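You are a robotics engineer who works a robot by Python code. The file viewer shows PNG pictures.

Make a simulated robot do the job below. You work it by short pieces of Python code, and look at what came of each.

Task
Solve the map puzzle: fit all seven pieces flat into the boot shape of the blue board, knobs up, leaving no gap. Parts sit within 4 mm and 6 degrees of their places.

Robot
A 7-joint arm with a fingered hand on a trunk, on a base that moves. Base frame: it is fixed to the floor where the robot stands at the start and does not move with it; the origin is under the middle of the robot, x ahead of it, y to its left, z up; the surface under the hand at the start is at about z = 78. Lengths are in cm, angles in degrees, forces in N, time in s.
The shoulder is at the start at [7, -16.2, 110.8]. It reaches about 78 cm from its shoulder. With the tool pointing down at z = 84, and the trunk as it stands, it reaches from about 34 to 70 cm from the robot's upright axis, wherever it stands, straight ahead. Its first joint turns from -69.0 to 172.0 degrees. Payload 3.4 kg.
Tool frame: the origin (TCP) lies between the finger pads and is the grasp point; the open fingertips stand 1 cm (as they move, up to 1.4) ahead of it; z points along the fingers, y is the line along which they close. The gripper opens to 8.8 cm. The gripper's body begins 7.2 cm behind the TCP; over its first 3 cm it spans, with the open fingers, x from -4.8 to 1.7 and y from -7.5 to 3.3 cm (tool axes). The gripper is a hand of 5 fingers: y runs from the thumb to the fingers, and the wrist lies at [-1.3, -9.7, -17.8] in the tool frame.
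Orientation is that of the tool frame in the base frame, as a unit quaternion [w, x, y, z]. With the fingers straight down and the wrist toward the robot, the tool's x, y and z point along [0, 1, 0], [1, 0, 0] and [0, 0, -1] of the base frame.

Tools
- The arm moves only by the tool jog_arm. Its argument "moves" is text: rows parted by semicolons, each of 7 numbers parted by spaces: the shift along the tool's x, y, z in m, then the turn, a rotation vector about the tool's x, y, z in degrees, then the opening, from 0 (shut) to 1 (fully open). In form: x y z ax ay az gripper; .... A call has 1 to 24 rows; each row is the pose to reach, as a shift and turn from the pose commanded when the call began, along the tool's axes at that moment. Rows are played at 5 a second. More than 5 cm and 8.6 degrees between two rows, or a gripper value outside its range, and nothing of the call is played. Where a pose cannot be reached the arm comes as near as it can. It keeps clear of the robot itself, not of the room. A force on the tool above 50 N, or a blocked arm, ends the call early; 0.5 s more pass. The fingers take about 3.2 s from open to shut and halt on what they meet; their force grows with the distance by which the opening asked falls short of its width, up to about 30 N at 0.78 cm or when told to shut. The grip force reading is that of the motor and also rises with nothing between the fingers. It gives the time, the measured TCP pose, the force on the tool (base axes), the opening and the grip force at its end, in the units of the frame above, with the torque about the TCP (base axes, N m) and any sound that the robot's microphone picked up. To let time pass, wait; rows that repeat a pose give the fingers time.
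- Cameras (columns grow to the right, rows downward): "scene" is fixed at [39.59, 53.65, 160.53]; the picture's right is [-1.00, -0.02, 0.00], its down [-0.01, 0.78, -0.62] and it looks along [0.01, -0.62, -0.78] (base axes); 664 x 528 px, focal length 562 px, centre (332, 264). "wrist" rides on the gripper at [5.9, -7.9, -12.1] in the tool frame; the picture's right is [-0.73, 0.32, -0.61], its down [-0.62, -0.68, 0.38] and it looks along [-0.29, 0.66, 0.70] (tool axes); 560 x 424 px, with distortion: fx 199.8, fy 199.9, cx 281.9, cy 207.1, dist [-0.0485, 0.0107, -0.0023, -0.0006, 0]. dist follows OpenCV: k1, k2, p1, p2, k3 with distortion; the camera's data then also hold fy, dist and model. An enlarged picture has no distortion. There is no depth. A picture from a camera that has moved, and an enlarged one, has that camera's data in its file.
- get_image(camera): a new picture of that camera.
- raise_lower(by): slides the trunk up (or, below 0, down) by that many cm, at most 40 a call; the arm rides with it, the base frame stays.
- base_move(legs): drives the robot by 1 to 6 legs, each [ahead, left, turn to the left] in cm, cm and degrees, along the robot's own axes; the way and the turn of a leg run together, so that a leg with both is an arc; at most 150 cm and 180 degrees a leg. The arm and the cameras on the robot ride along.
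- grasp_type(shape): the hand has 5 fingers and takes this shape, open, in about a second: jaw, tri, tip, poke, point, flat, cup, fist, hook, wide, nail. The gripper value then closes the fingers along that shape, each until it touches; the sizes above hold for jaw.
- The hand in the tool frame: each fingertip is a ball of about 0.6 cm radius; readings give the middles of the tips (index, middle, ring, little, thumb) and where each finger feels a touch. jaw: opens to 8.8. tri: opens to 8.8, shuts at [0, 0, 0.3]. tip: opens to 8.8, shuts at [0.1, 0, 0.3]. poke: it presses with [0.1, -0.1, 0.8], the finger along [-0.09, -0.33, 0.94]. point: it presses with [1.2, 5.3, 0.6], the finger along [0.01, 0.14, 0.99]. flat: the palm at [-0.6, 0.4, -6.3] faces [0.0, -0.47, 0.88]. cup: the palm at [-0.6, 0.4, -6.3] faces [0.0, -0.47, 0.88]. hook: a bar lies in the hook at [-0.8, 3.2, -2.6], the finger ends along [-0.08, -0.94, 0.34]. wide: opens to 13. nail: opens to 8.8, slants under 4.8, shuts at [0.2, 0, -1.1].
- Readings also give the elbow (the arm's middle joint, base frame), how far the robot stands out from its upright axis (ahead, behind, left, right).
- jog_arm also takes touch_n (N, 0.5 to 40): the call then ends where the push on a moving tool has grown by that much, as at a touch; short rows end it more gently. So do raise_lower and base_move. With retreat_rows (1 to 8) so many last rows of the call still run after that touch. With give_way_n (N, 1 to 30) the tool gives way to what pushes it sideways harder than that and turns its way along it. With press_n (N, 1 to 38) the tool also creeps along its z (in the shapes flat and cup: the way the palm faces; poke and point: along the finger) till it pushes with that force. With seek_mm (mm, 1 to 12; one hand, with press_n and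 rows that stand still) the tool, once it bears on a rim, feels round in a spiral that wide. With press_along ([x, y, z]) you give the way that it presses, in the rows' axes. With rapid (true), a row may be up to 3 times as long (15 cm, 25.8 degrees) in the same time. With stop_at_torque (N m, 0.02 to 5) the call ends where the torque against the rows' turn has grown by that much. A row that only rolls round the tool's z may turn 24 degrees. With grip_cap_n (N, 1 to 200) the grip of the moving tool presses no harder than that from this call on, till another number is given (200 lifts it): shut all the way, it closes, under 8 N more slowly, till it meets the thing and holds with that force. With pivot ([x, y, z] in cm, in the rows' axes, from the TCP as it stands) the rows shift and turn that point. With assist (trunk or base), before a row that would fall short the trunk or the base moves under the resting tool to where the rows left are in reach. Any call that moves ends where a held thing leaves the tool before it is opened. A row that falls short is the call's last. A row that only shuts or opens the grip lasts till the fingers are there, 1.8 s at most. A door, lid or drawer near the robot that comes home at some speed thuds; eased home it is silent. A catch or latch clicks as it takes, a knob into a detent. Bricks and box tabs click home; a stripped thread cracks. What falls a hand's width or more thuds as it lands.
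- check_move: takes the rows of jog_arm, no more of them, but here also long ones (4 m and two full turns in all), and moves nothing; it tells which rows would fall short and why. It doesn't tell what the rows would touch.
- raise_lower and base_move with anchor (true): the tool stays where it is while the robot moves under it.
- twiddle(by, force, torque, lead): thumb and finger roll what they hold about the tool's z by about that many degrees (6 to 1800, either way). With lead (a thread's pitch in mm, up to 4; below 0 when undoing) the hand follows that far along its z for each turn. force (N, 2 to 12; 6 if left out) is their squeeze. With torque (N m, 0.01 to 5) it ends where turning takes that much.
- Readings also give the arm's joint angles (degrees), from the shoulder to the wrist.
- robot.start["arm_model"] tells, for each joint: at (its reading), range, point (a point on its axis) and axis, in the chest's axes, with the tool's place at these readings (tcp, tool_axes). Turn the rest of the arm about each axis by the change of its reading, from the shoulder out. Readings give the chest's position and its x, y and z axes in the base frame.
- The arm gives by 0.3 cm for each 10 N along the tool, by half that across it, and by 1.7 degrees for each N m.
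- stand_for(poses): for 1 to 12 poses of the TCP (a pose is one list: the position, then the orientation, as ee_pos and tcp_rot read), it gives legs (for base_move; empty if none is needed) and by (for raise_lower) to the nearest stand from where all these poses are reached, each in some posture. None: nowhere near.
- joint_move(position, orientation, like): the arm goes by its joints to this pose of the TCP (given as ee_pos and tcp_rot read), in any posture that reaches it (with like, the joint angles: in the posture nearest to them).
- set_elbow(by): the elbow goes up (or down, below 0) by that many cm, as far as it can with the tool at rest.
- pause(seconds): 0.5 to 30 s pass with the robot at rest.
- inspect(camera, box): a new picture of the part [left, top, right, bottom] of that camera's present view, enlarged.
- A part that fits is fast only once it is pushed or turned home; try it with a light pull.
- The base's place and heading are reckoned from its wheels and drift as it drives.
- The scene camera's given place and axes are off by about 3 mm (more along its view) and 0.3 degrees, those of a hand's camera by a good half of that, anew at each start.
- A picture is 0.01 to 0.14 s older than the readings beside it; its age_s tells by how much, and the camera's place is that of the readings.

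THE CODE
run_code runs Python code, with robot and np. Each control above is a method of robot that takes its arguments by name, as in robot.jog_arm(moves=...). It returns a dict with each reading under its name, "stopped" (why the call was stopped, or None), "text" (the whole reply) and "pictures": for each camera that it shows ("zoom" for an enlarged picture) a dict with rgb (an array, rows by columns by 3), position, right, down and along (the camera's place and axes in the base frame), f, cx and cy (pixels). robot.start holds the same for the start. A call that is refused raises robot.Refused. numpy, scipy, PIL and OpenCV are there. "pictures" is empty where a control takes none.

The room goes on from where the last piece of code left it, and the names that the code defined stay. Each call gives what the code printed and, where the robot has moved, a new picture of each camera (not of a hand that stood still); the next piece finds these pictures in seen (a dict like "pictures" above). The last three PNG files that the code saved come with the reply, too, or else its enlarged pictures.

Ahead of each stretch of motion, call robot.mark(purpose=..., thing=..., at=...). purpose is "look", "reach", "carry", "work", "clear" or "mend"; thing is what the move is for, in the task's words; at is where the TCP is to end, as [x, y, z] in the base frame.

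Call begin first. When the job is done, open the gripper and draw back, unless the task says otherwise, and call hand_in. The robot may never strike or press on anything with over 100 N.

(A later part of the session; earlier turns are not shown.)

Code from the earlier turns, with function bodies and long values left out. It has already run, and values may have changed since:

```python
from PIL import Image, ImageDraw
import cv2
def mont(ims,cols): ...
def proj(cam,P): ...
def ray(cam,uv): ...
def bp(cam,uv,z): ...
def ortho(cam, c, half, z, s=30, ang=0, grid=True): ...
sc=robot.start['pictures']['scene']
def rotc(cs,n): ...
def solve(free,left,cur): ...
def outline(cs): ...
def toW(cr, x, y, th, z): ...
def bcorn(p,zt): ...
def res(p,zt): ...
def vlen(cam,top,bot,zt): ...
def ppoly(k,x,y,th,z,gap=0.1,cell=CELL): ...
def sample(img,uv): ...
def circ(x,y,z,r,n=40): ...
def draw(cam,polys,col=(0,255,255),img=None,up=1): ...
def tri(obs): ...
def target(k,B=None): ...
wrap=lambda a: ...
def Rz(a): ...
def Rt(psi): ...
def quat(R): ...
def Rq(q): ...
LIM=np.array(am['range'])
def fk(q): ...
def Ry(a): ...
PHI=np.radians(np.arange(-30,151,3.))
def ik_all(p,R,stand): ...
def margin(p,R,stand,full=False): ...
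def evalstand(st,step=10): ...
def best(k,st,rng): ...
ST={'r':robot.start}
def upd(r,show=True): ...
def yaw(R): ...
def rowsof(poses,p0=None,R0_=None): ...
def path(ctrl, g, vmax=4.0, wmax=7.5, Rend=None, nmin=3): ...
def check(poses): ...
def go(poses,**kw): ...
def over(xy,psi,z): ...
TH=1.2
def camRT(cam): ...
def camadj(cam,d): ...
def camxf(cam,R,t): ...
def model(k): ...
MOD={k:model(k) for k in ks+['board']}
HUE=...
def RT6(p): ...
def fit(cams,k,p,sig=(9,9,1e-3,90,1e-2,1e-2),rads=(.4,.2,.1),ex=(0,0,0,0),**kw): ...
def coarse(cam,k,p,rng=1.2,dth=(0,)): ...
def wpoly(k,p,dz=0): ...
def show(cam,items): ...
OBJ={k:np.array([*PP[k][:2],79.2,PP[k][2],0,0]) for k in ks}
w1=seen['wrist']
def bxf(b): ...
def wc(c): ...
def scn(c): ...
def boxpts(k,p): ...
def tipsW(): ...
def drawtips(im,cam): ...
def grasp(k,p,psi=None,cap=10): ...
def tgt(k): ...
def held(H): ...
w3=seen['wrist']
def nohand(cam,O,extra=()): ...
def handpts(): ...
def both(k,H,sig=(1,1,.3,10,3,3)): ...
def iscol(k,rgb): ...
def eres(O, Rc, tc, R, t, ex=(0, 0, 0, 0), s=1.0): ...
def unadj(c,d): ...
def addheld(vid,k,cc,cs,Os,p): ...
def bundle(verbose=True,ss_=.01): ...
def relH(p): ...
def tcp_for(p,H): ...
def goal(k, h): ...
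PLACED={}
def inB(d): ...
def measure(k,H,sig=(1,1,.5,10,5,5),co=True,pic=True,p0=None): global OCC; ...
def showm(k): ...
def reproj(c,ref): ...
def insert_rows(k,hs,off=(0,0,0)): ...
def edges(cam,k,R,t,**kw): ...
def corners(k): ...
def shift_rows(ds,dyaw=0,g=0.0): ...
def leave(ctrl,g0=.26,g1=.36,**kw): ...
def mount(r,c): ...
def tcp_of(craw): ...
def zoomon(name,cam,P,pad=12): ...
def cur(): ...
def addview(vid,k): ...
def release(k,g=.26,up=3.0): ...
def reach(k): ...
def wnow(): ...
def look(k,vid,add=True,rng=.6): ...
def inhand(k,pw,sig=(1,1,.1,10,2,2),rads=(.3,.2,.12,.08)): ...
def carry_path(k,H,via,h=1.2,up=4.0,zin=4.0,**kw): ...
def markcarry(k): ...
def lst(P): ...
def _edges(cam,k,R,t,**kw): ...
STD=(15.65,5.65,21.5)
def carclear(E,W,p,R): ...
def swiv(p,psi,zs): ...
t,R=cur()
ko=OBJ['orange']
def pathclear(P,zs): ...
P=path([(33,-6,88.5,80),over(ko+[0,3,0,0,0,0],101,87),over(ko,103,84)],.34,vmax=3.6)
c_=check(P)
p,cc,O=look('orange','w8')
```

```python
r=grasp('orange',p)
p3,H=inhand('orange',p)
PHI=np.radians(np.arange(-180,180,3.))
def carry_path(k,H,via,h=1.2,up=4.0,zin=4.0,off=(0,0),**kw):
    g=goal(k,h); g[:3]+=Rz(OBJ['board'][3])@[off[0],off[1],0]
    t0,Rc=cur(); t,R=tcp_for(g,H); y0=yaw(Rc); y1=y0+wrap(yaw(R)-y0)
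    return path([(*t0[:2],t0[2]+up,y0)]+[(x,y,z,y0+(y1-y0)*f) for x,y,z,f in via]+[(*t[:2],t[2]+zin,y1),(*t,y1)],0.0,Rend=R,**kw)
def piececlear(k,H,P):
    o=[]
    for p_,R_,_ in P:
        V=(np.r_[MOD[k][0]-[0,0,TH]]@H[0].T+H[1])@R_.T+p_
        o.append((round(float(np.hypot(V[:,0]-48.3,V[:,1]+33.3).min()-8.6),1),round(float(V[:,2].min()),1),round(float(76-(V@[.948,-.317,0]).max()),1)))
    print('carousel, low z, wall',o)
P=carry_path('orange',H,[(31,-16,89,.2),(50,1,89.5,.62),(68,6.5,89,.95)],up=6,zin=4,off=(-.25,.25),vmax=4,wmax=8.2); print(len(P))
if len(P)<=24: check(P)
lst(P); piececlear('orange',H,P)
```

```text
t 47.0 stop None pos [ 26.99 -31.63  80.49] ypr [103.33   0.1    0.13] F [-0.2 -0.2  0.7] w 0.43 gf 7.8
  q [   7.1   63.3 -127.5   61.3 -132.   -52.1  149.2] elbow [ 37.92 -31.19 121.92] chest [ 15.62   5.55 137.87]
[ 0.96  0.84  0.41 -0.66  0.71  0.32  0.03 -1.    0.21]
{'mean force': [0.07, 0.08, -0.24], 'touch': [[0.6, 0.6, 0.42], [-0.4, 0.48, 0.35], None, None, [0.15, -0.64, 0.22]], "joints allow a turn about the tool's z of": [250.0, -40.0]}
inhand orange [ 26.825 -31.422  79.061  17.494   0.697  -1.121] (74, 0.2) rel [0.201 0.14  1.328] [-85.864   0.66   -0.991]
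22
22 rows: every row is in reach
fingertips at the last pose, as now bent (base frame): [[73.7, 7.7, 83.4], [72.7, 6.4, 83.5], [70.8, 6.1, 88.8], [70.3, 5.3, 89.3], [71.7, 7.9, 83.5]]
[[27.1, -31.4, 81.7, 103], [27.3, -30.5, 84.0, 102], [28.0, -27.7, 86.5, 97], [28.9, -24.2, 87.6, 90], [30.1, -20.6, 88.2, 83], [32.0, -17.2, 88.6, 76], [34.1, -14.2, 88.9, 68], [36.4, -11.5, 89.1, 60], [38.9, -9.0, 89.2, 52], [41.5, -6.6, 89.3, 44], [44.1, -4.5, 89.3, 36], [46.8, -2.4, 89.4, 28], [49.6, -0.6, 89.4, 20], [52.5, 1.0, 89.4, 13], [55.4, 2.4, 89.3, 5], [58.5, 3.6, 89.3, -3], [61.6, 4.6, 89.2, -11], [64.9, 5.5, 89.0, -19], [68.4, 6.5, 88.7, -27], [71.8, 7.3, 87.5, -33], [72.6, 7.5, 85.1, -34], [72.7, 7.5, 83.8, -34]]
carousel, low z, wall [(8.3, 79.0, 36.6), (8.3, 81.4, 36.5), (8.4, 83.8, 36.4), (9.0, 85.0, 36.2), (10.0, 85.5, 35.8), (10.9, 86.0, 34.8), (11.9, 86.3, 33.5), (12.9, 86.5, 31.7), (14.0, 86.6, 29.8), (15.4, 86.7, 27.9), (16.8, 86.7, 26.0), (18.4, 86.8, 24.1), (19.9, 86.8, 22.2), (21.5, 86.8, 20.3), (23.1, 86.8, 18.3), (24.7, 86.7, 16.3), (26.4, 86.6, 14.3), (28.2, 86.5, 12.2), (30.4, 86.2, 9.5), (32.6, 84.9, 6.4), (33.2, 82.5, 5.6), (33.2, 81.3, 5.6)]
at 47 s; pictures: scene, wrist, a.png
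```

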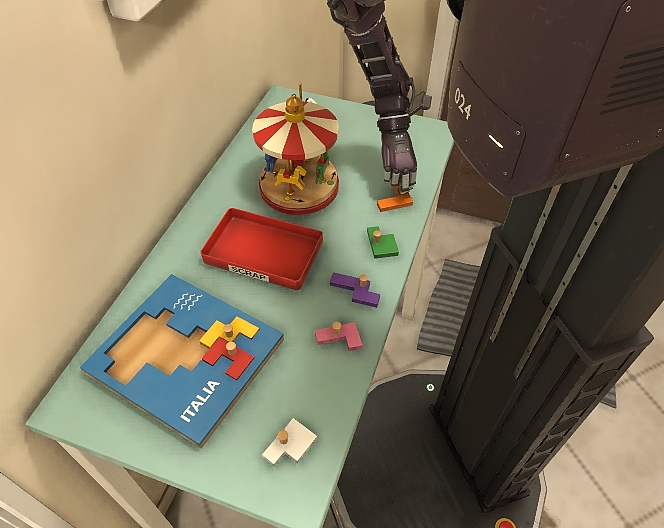

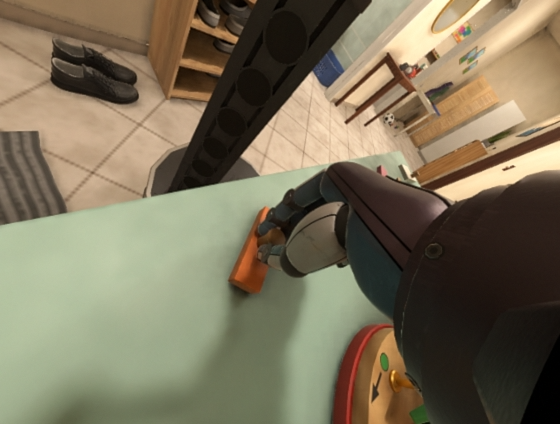

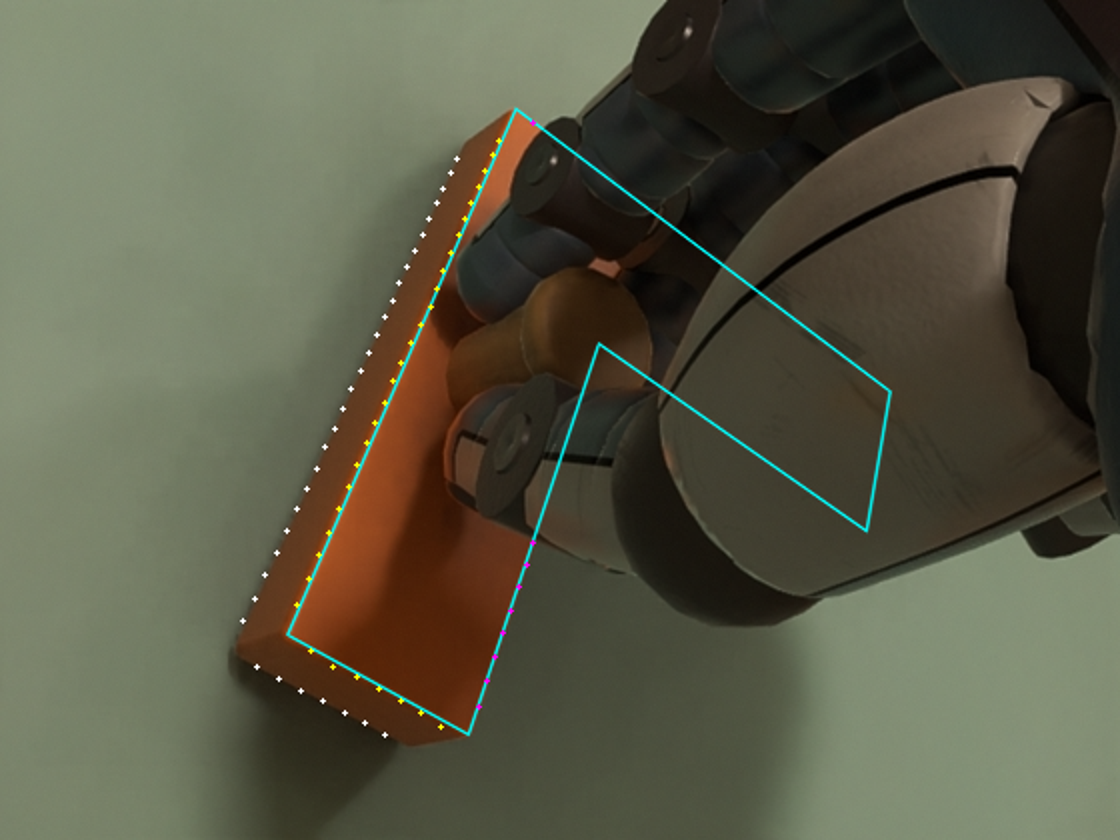

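```python
markcarry('orange')
P=carry_path('orange',H,[(31,-16,89,.2),(50,1,89.5,.62),(68,6.5,89,.95)],h=1.5,up=6,zin=4,off=(-.25,.25),vmax=4,wmax=8.0); P+=[P[-1]]
c_=check(P); assert 'every row' in c_['text']
r=go(P); print(np.array(r['fingertips'])[[0,1,4]].ravel(),r.get('touch'))
HUE['orange']=(8,26,.6)
p,H=measure('orange',H,pic=False); showm('orange'); print(corners('orange').round(2).T)
```

```text
23 rows: every row is in reach
fingertips at the last pose, as now bent (base frame): [[73.7, 7.7, 83.7], [72.7, 6.4, 83.8], [70.8, 6.1, 89.1], [70.3, 5.3, 89.6], [71.7, 7.9, 83.8]]
t 52.4 stop None pos [72.58  7.49 83.98] ypr [-33.95  -0.81  -0.43] F [ 0.1  0.7 -0.1] w 0.31 gf 9.6
  q [ 44.2  18.  -80.4  50.2  16.3 -68.  112. ] elbow [ 50.55  -5.09 116.57] chest [ 15.63   5.75 137.84]
[ 0.79  0.71  0.44 -0.76  0.63  0.37  0.   -0.89  0.22] [[0.53, 0.48, 0.41], [-0.52, 0.38, 0.46], None, None, [0.04, -0.54, 0.3]]
board w [ 0.088 -0.054  0.097  0.067 -0.022 -0.044] (189, 0.14) s [-0.023 -0.002 -0.012] (169, 0.21)
orange err in board axes [-0.438  0.165  1.363] yaw 3.88 tilt 2.87 -2.49 (138, 0.22) [74, 64]
  rel [0.162 0.132 1.372] [-82.153   3.396  -3.291]
[[-0.11 -0.1  -0.42 -0.41 -0.56 -0.58]
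 [ 0.49  0.33  0.32 -0.02 -0.03  0.46]
 [ 0.92  1.01  1.25  1.46  1.57  1.27]]
at 52 s; pictures: scene, wrist, a.png, b.png
```

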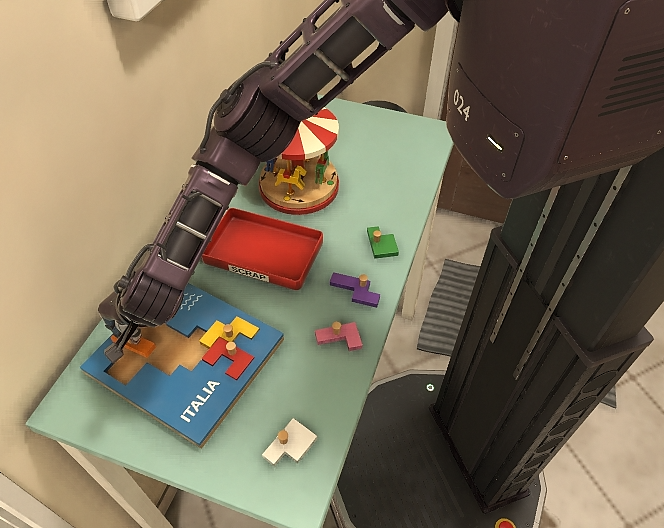

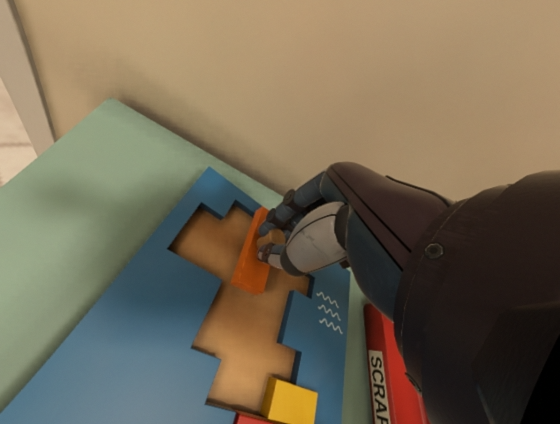

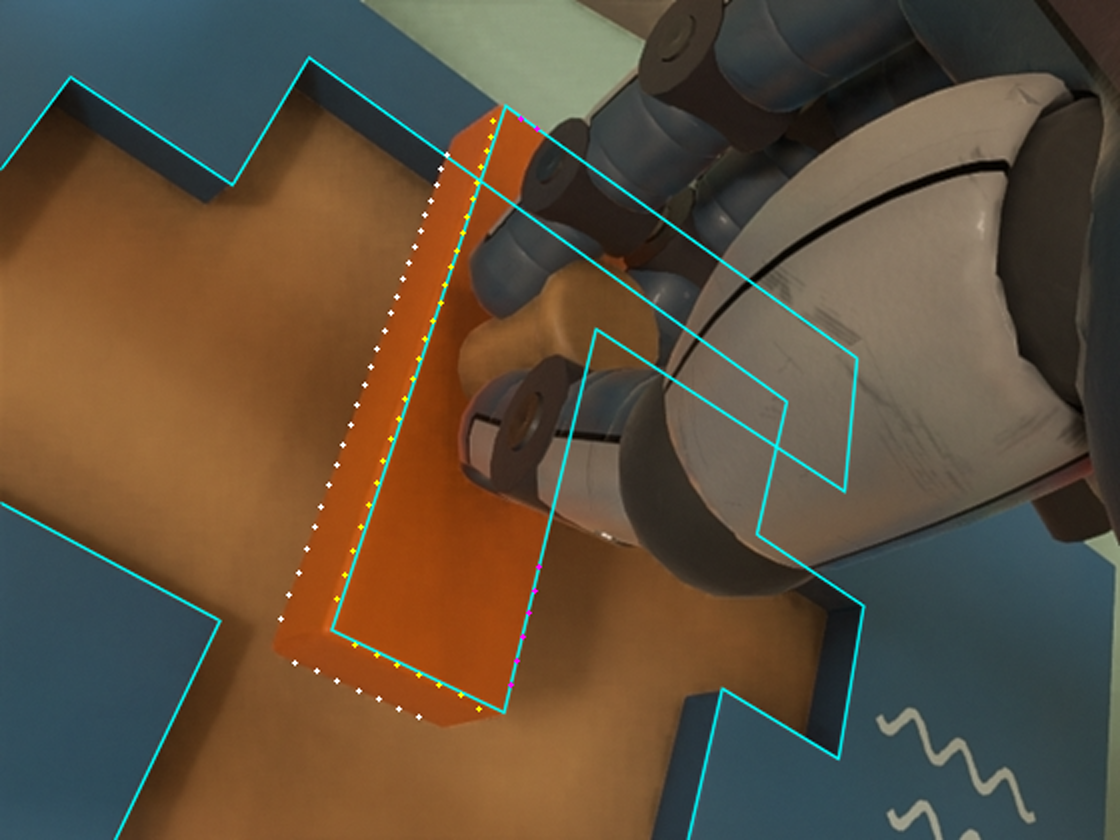

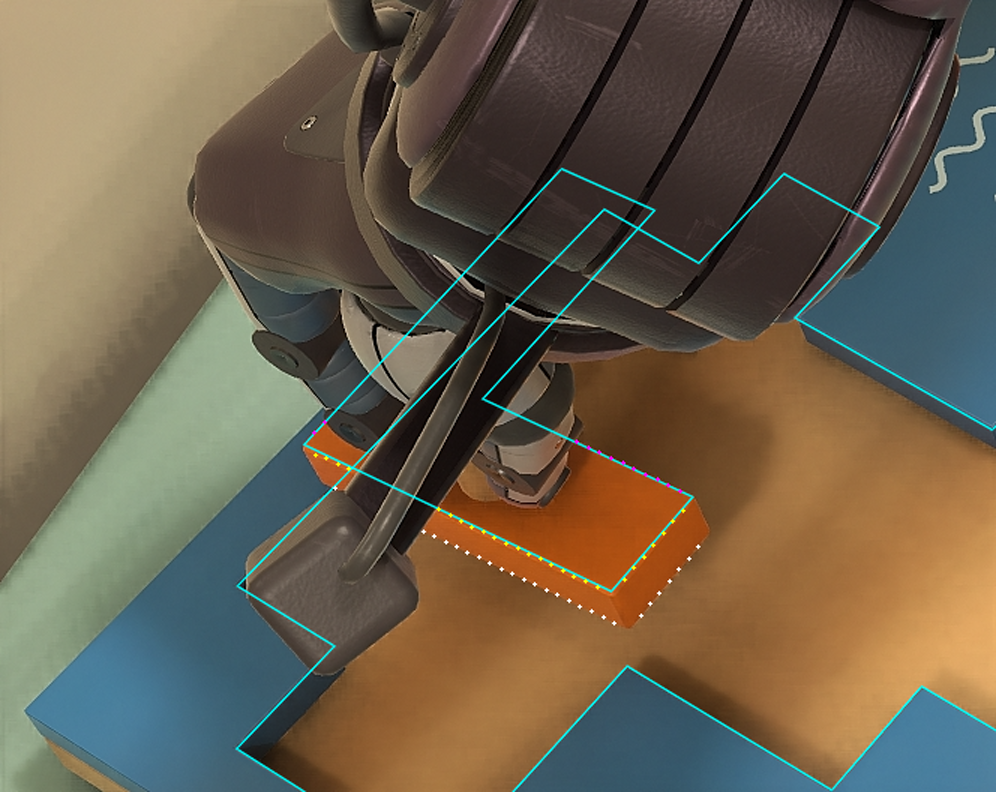

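```python
P=insert_rows('orange',[1.0,.6,.25,-.05,-.35,-.6,-.6],off=(-.22,.2,0))
c_=check(P); assert 'every row' in c_['text']
r=go(P,touch_n=4); print(np.array(r['fingertips'])[[0,1,4]].ravel())
p,H=measure('orange',ST['m']['H'],pic=False); showm('orange'); print(corners('orange').round(2).T)
```

```text
7 rows: every row is in reach
fingertips at the last pose, as now bent (base frame): [[73.8, 7.6, 81.7], [72.8, 6.3, 81.9], [71.0, 6.5, 87.7], [70.3, 5.8, 88.1], [72.0, 7.9, 81.7]]
t 54.0 stop None pos [72.65  7.42 82.  ] ypr [-38.04  -3.83  -3.4 ] F [ 0.3 -0.3  0.8] w 0.31 gf 10.1
  q [ 44.5   7.  -80.3  28.8  15.3 -63.2 111.8] elbow [ 48.88   0.98 115.89] chest [ 15.62   5.77 137.84]
[ 0.79  0.71  0.44 -0.76  0.63  0.37  0.   -0.89  0.22]
board w [ 0.1    0.002 -0.073  0.063 -0.04   0.019] (187, 0.13) s [-0.022 -0.004 -0.01 ] (151, 0.17)
orange err in board axes [-0.24   0.062 -0.625] yaw 0.35 tilt -1.49 0.24 (109, 0.26) [67, 42]
  rel [0.166 0.136 1.385] [-81.456   2.289  -2.886]
[[-0.2  -0.2  -0.23 -0.23 -0.24 -0.24]
 [ 0.06  0.04  0.04  0.01  0.01  0.05]
 [-0.46 -0.47 -0.59 -0.61 -0.67 -0.64]]
at 54 s; pictures: scene, wrist, a.png, b.png
```

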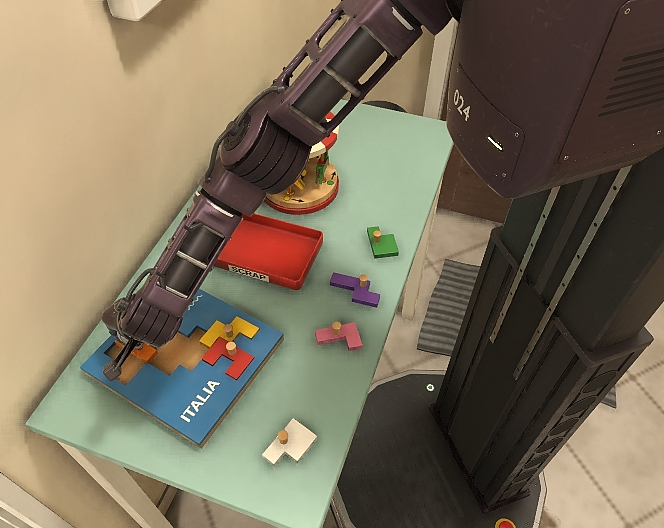

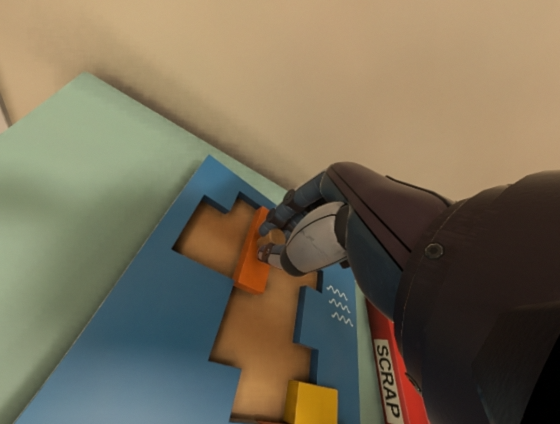

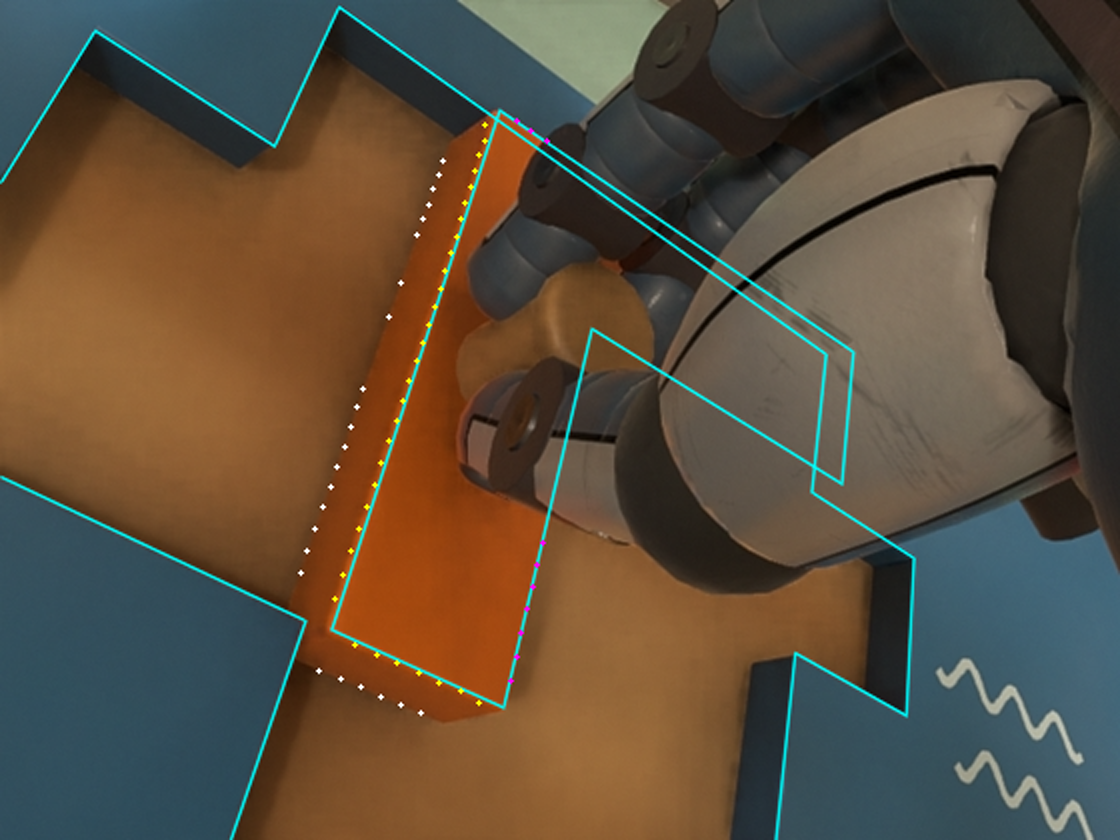

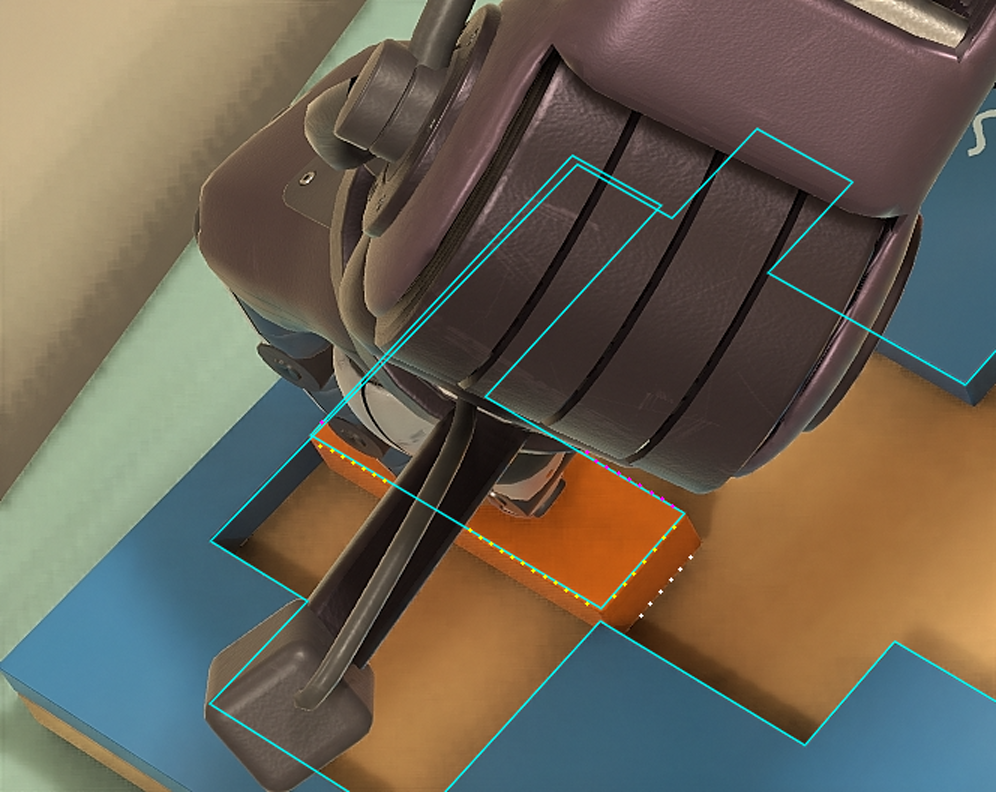

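```python
r=go(shift_rows([(.15,-.02,-.03),(.29,-.04,-.08),(.29,-.04,-.2),(.29,-.04,-.3)],dyaw=-.35),touch_n=5)
p,H=measure('orange',ST['m']['H'],pic=False); showm('orange'); print(corners('orange').round(2).T)
```

```text
t 55.3 stop None pos [72.93  7.31 81.84] ypr [-38.04  -3.88  -3.29] F [-0.8 -0.5  0.7] w 0.29 gf 9.9
  q [ 44.8   5.3 -80.1  24.5  15.4 -60.7 111. ] elbow [ 48.58   1.32 116.  ] chest [ 15.64   5.84 137.88]
board w [ 0.155 -0.157  0.076 -0.023 -0.031 -0.05 ] (195, 0.13) s [-0.024 -0.005 -0.014] (156, 0.15)
orange err in board axes [ 0.028  0.088 -0.876] yaw 0.17 tilt -0.11 0.25 (104, 0.37) [62, 42]
  rel [0.171 0.129 1.367] [-81.756   3.642  -2.918]
[[ 0.05  0.05  0.04  0.04  0.03  0.03]
 [ 0.1   0.09  0.09  0.08  0.08  0.1 ]
 [-0.85 -0.86 -0.87 -0.89 -0.89 -0.86]]
at 55 s; pictures: scene, wrist, a.png, b.png
```

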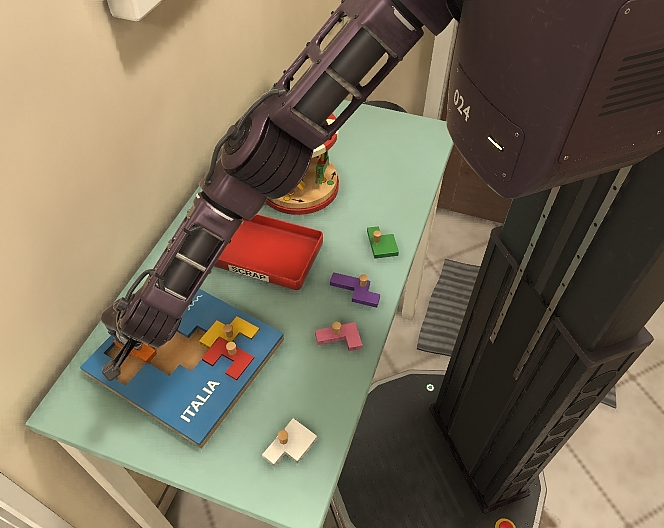

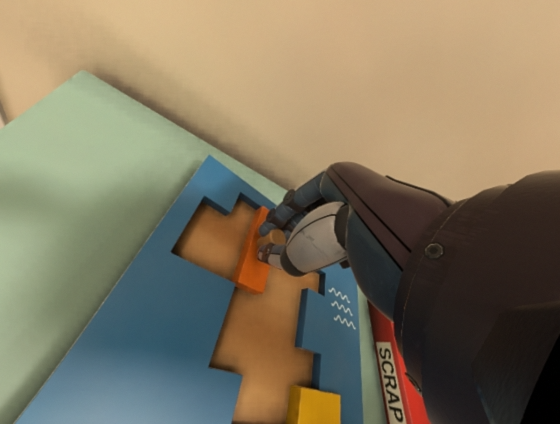

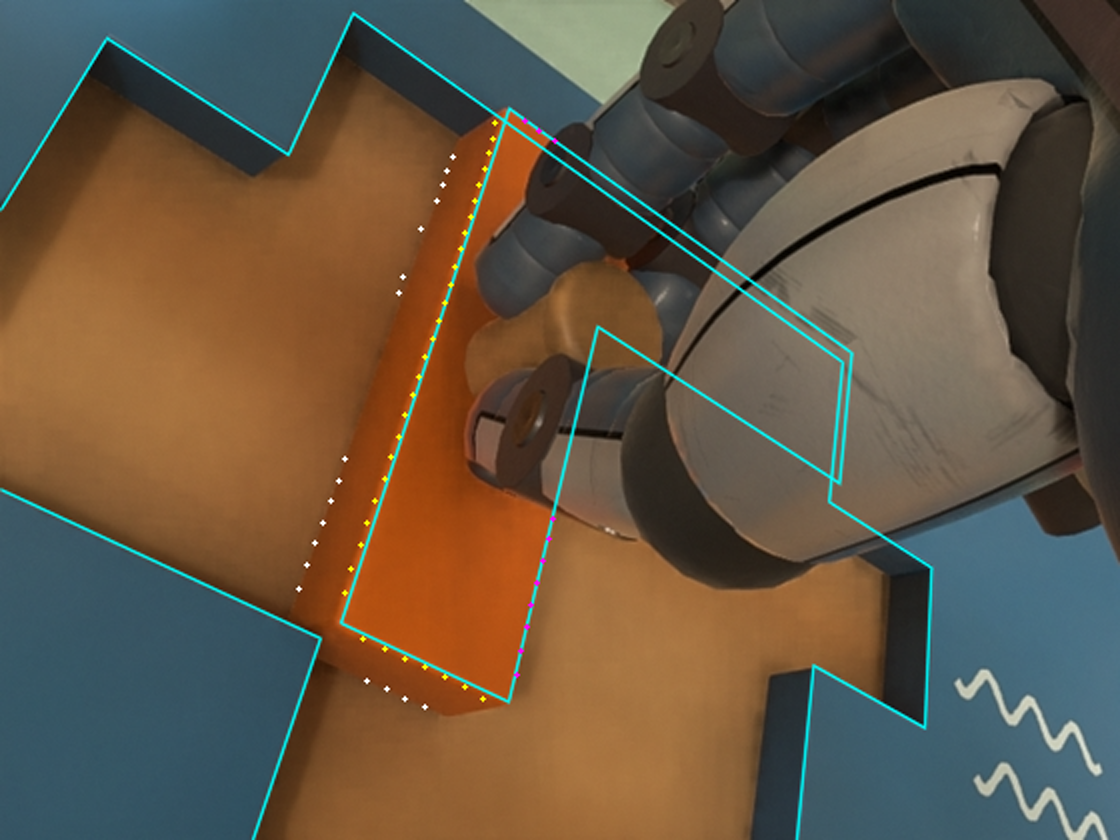

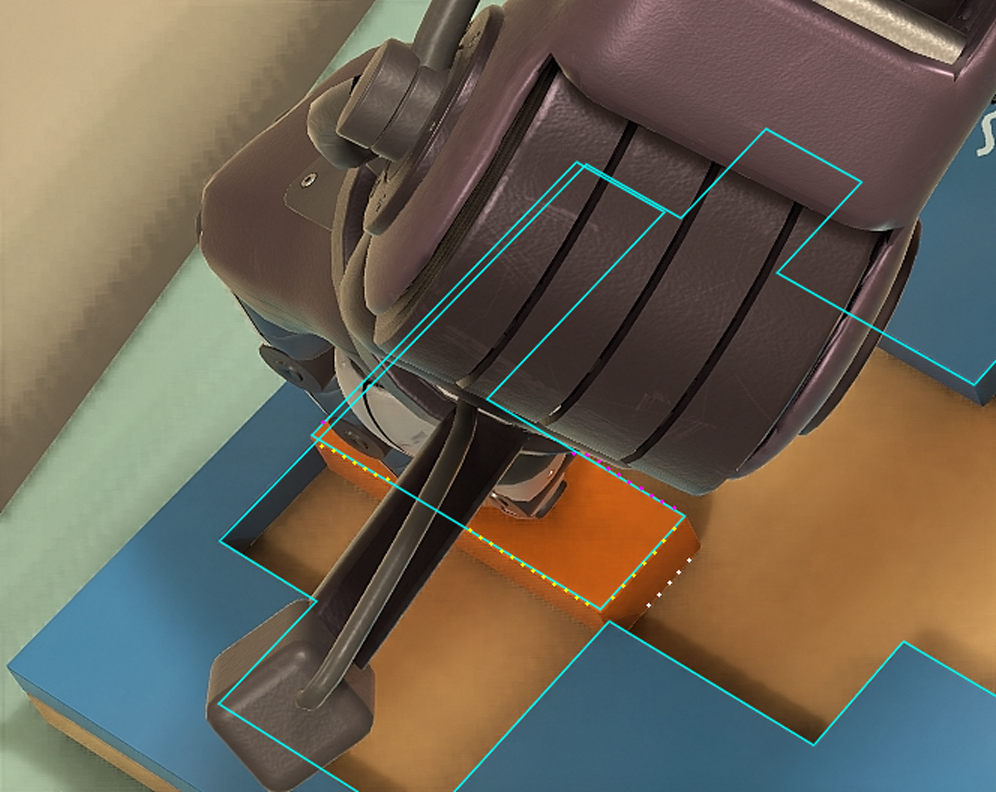

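```python
r=go(shift_rows([(0,-.07,0),(0,-.13,-.02),(0,-.13,-.02)]),touch_n=4)
p,H=measure('orange',ST['m']['H'],pic=False); showm('orange'); print(corners('orange').round(2).T)
```

```text
t 56.1 stop None pos [72.95  7.12 81.8 ] ypr [-38.04  -3.88  -3.29] F [0.  0.4 1.3] w 0.3 gf 10.0
  q [ 44.6   5.9 -80.1  25.6  15.3 -61.1 111.2] elbow [ 48.61   0.99 116.29] chest [ 15.65   5.88 137.88]
board w [-0.013  0.023 -0.072  0.007 -0.039 -0.006] (181, 0.11) s [-0.024 -0.005 -0.011] (158, 0.16)
orange err in board axes [-0.007  0.059 -0.87 ] yaw -0.06 tilt 0.79 0.13 (122, 0.35) [62, 60]
  rel [0.198 0.123 1.353] [-82.025   4.471  -3.011]
[[-0.01 -0.01 -0.01 -0.01 -0.   -0.  ]
 [ 0.07  0.07  0.07  0.08  0.08  0.07]
 [-0.94 -0.95 -0.88 -0.89 -0.86 -0.85]]
at 56 s; pictures: scene, wrist, a.png, b.png
```

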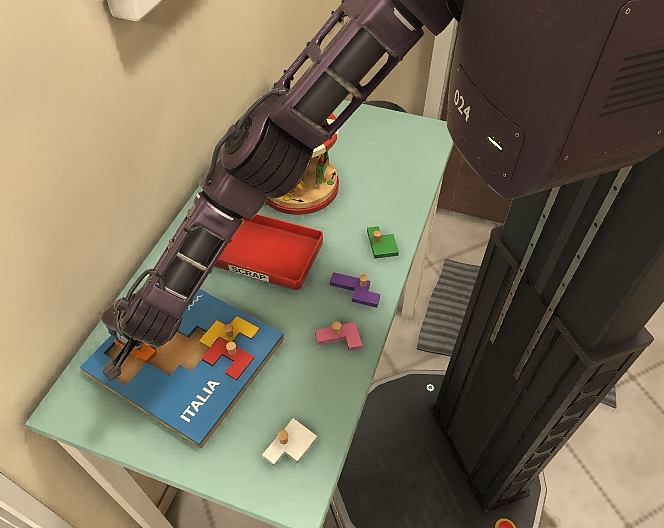

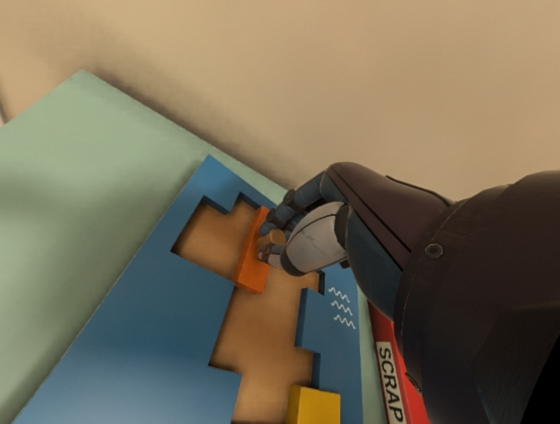

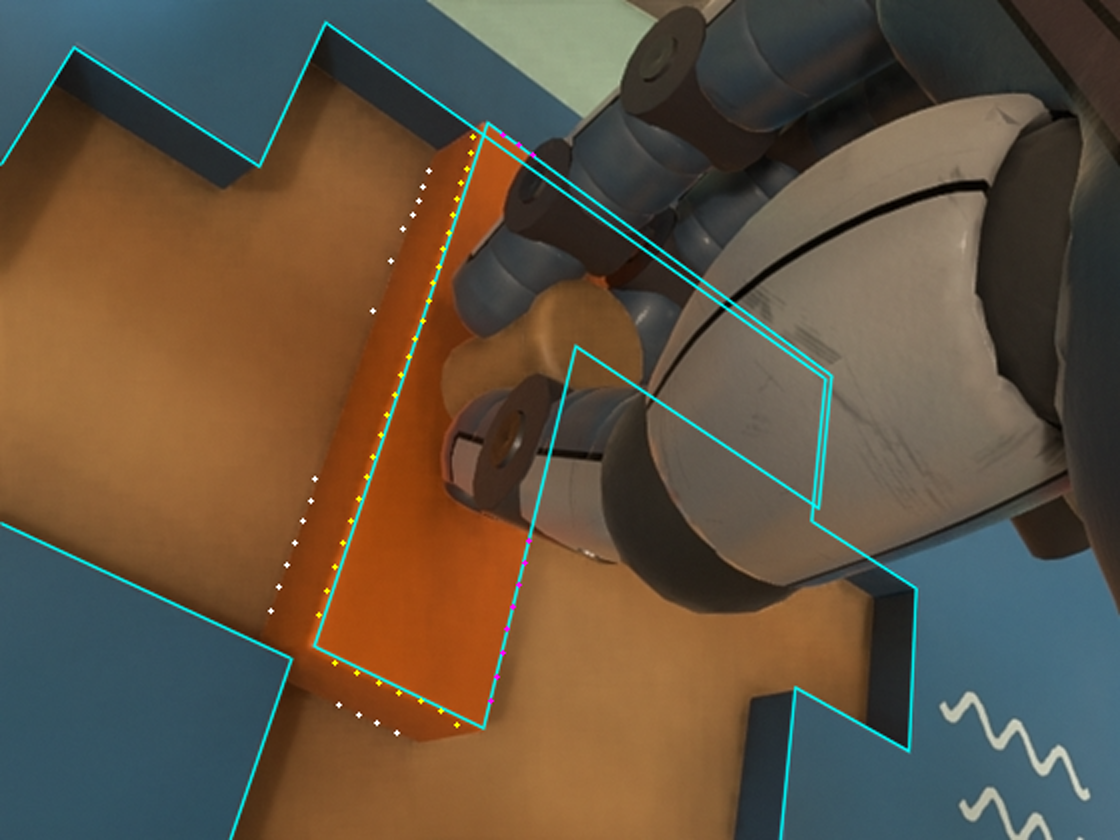

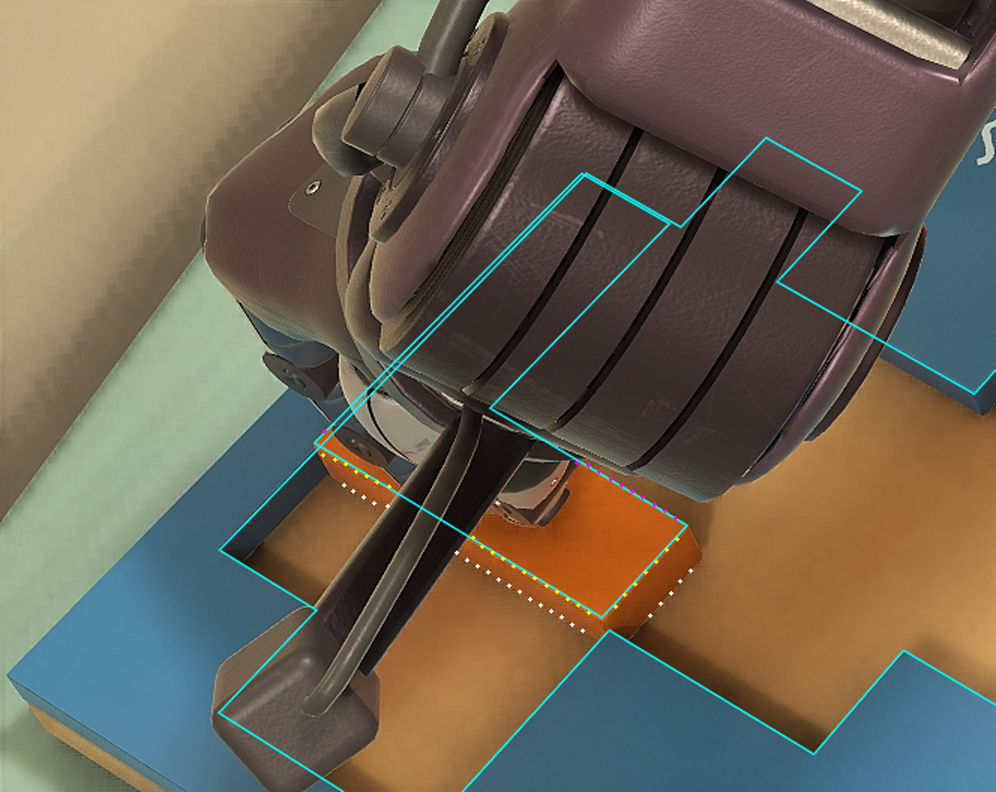

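```python
r=go(shift_rows([(0.02,-.07,0.02),(0.03,-.12,.02),(0.03,-.12,.02),(0.03,-.12,.02)]),touch_n=4); print(r.get('mean force'))
p,H=measure('orange',ST['m']['H'],pic=False); showm('orange'); print(corners('orange').round(2).T)
```

```text
t 57.1 stop None pos [72.88  7.09 81.7 ] ypr [-38.04  -3.88  -3.29] F [-0.6  2.   2.7] w 0.3 gf 10.0
  q [ 44.4   6.7 -80.1  27.1  15.2 -61.8 111.5] elbow [ 48.76   0.47 116.36] chest [ 15.68   5.93 137.98]
[0.94, 1.85, 2.08]
board w [-0.005 -0.1    0.062  0.092  0.039 -0.026] (185, 0.13) s [-0.023 -0.005 -0.013] (156, 0.16)
orange err in board axes [-0.027 -0.033 -0.875] yaw -0.11 tilt 0.80 0.14 (122, 0.34) [62, 60]
  rel [0.216 0.117 1.348] [-82.104   4.471  -3.002]
[[-0.04 -0.04 -0.03 -0.03 -0.02 -0.02]
 [-0.02 -0.02 -0.02 -0.01 -0.01 -0.02]
 [-0.95 -0.95 -0.89 -0.9  -0.87 -0.85]]
at 57 s; pictures: scene, wrist, a.png, b.png
```

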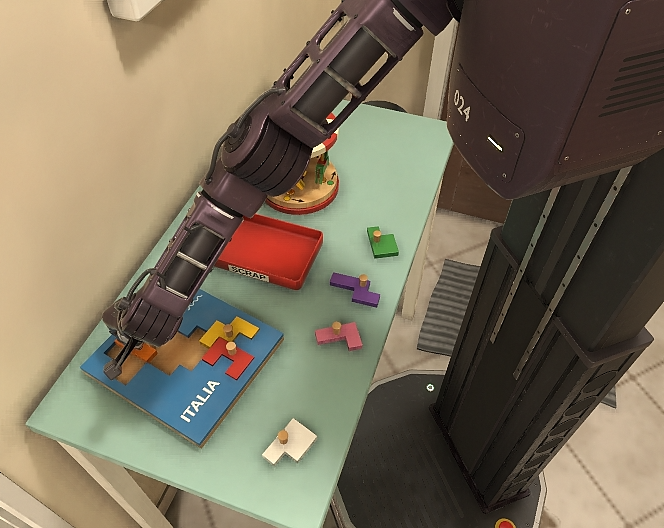

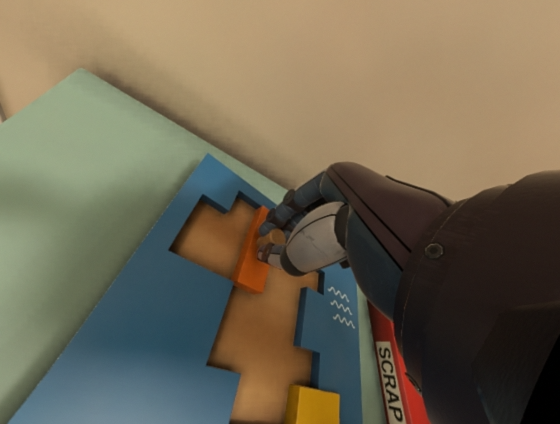

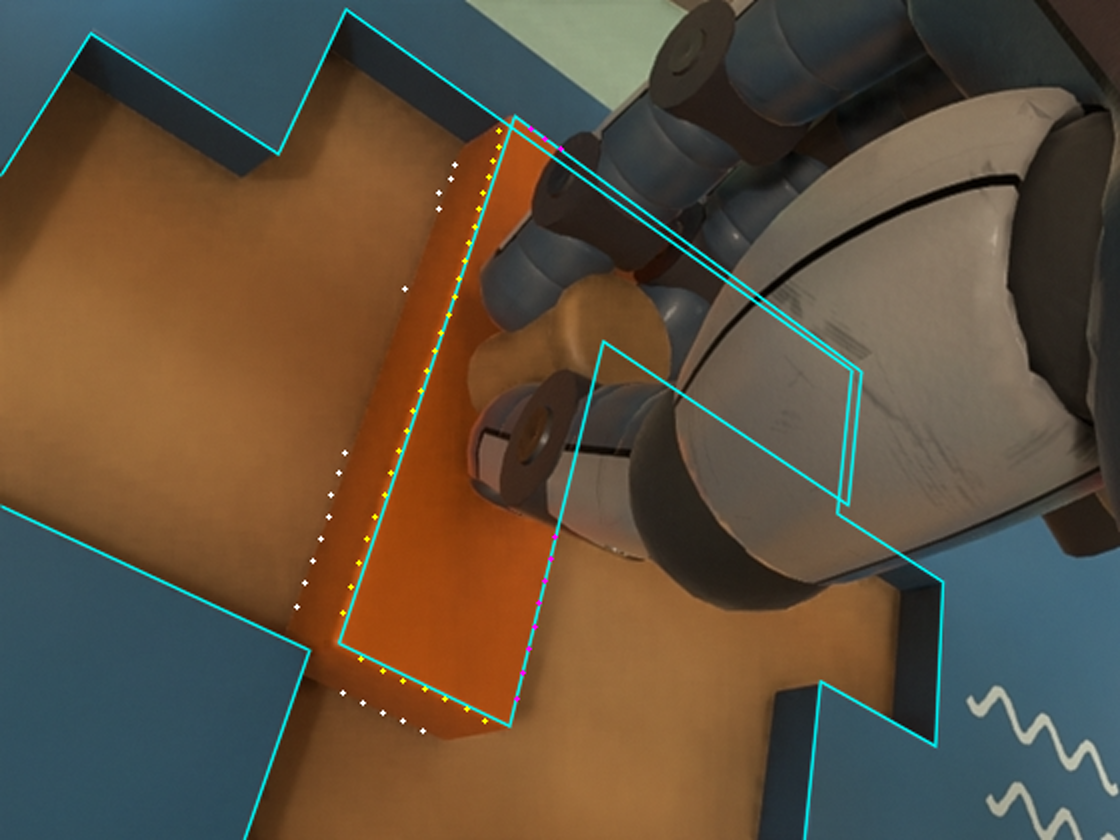

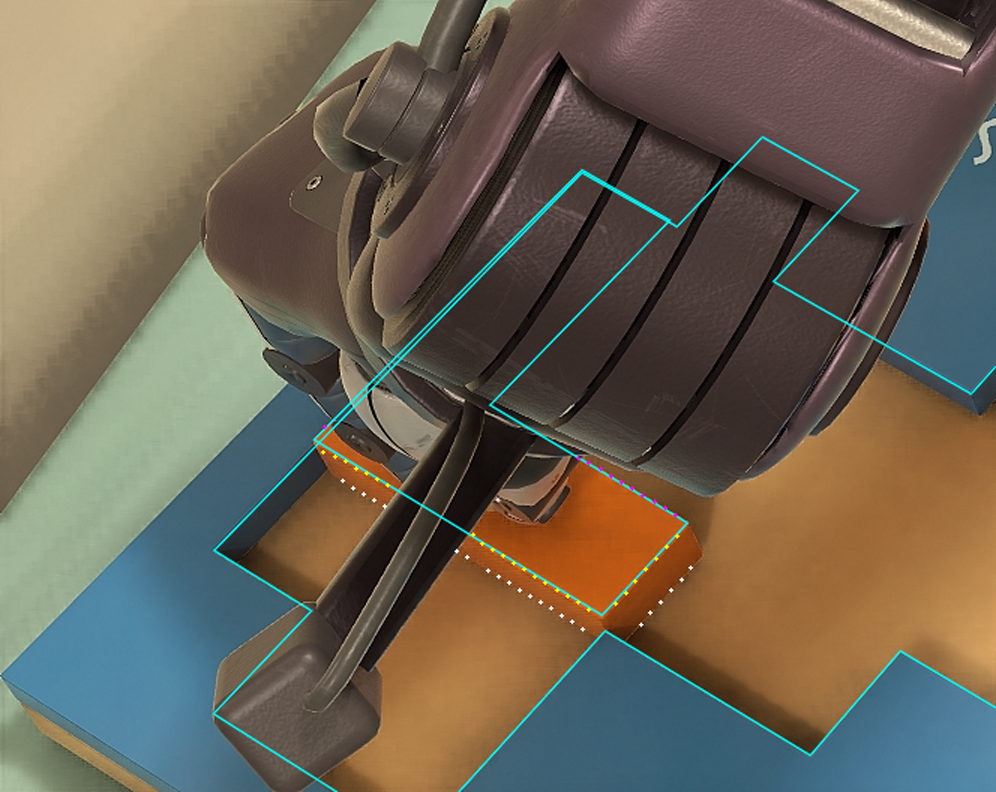

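```python
PLACED['orange']=goal('orange',-.86)
r=release('orange')
kp=OBJ['pink']; tp=tgt('pink'); d=wrap(tp[2]-kp[3])
def pose_(x,y,z,ps,g=.3): return (np.array([x,y,z]),Rt(ps),g)
for dz in(0,4,7,10):
    for ps in(-60,-45,-30,-15):
        P=[pose_(60,6,90,(ps-38)/2),pose_(*kp[:2],88+dz/2,ps),pose_(*kp[:2],80.4+dz,ps),pose_(*kp[:2],85+dz,ps),pose_(54,3,89+dz,ps+d/2),pose_(*tp[:2],87+dz,ps+d),pose_(*tp[:2],81.7+dz,ps+d)]
        tx=robot.check_move(moves=rowsof(P))['text'].split('fingertips')[0]
        r_=ik_all([*tp[:2],81.7],Rt(ps+d),(*STD,137.9-dz))
        print(dz,ps,None if r_ is None else r_[0][0,3].round(0),tx[:130].replace('\n',' '))
Image.fromarray(zoomon('wrist',wnow(),wpoly('orange',PLACED['orange']),pad=30)['rgb']).save('b.png')
```

```text
t 58.8 stop None pos [72.92  7.11 84.71] ypr [-38.04  -3.88  -3.29] F [-1.1  0.5  0.5] w 2.53 gf 0.0
  q [ 45.   14.8 -79.2  45.9  15.2 -72.9 112.3] elbow [ 50.31  -3.23 116.35] chest [ 15.53   5.81 137.87]
0 -60 44.0 would fall short: row 2, 3, 4, 5 (row 2: joint 6, 7 at its end (1 is at the shoulder); short by 18.3 cm and 10.0 degrees; another 
0 -45 25.0 would fall short: row 2, 3, 4, 5 (row 2: joint 6, 7 at its end (1 is at the shoulder); short by 16.9 cm and 3.0 degrees; another p
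0 -30 None would fall short: row 2, 3, 4, 5, 7 (row 2: the arm would meet the robot's body; short by 10.4 cm and 2.0 degrees; the last pose i
0 -15 None would fall short: row 7 (row 7: the arm is stretched; short by 4.8 cm and 0.0 degrees; the last pose is in reach with the trunk mo
4 -60 60.0 would fall short: row 2, 3, 4, 5 (row 2: joint 6, 7 at its end (1 is at the shoulder); short by 18.3 cm and 10.0 degrees; another 
4 -45 49.0 would fall short: row 2, 3, 4, 5 (row 2: joint 6, 7 at its end (1 is at the shoulder); short by 16.9 cm and 3.0 degrees; another p
4 -30 34.0 would fall short: row 2, 3, 4, 5, 6 (row 2: the arm would meet the robot's body; short by 10.5 cm and 2.0 degrees; another posture
4 -15 None would fall short: row 7 (row 7: the arm is stretched; short by 0.8 cm and 0.0 degrees; the last pose is in reach with the trunk mo
7 -60 68.0 would fall short: row 2, 3, 4, 5 (row 2: joint 6, 7 at its end (1 is at the shoulder); short by 18.3 cm and 10.0 degrees; another 
7 -45 59.0 would fall short: row 2, 3, 4, 5 (row 2: joint 6, 7 at its end (1 is at the shoulder); short by 17.1 cm and 3.0 degrees; another p
7 -30 48.0 would fall short: row 2, 3, 4, 5, 6 (row 2: the arm would meet the robot's body; short by 10.6 cm and 3.0 degrees; another posture
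7 -15 33.0 every row is in reach 
10 -60 76.0 would fall short: row 2, 3, 4, 5 (row 2: joint 6, 7 at its end (1 is at the shoulder); short by 18.5 cm and 10.0 degrees; another 
10 -45 67.0 would fall short: row 2, 3, 4, 5 (row 2: joint 6, 7 at its end (1 is at the shoulder); short by 17.2 cm and 3.0 degrees; another p
10 -30 58.0 would fall short: row 2, 3, 4, 5, 6 (row 2: the arm would meet the robot's body; short by 10.7 cm and 3.0 degrees; another posture
10 -15 46.0 every row is in reach
at 59 s; pictures: scene, wrist, b.png
```

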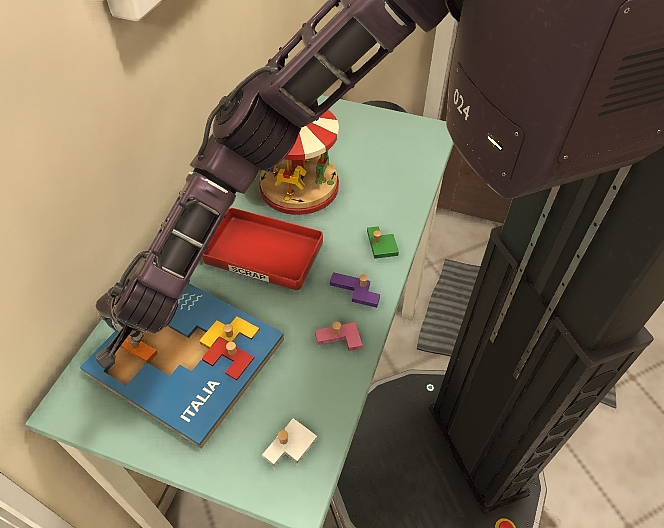

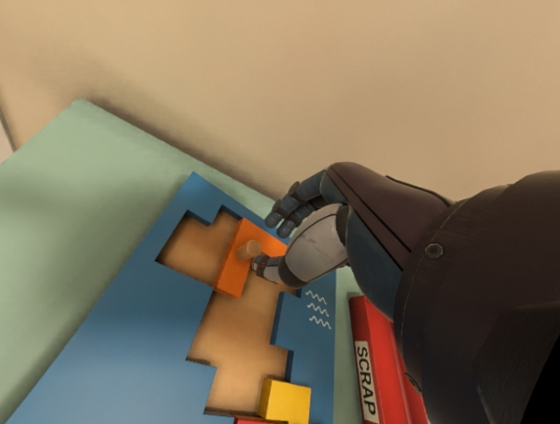

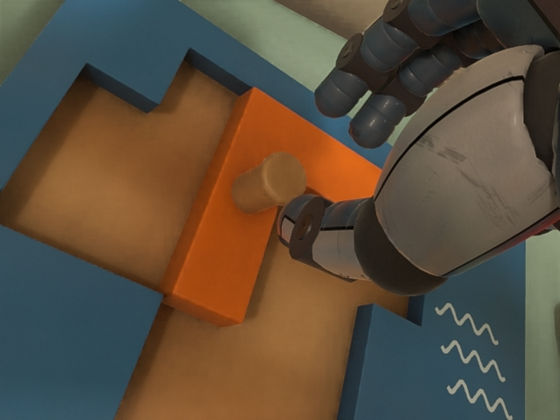

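```python
zl=scn(robot.inspect(camera='scene',box=[110,440,220,528])['pictures']['zoom'])
n=np.array([.948,-.317,0]); tt=np.array([.317,.948,0])
print('table back',bp(scn(sc),[(27,425),(279,85)],77.8)@n)
def wall_lines(c,up=1,rng=(20,160)):
    im=c['rgb'] if up==1 else cv2.resize(c['rgb'],None,fx=up,fy=up,interpolation=cv2.INTER_CUBIC)
    im=im.copy()
    for dd,col in((76,(255,0,0)),(78,(0,255,0)),(80,(0,0,255))):
        uv=proj(c,dd*n+np.linspace(*rng,40)[:,None]*tt)*up
        for u in uv: cv2.circle(im,(int(u[0]),int(u[1])),1,col,-1)
    return im
Image.fromarray(wall_lines(zl,rng=(10,70))).save('a.png')
Image.fromarray(wall_lines(wc(w3),2)).save('b.png')
zp=scn(robot.inspect(camera='scene',box=[80,0,190,88])['pictures']['zoom'])
Image.fromarray(np.concatenate([zp['rgb'],cv2.resize(w1['rgb'][:88,310:420],(660,528),interpolation=cv2.INTER_CUBIC)],1)).save('c.png')
```

```text
table back [76.462 75.116]
at 59 s; pictures: a.png, b.png, c.png
```

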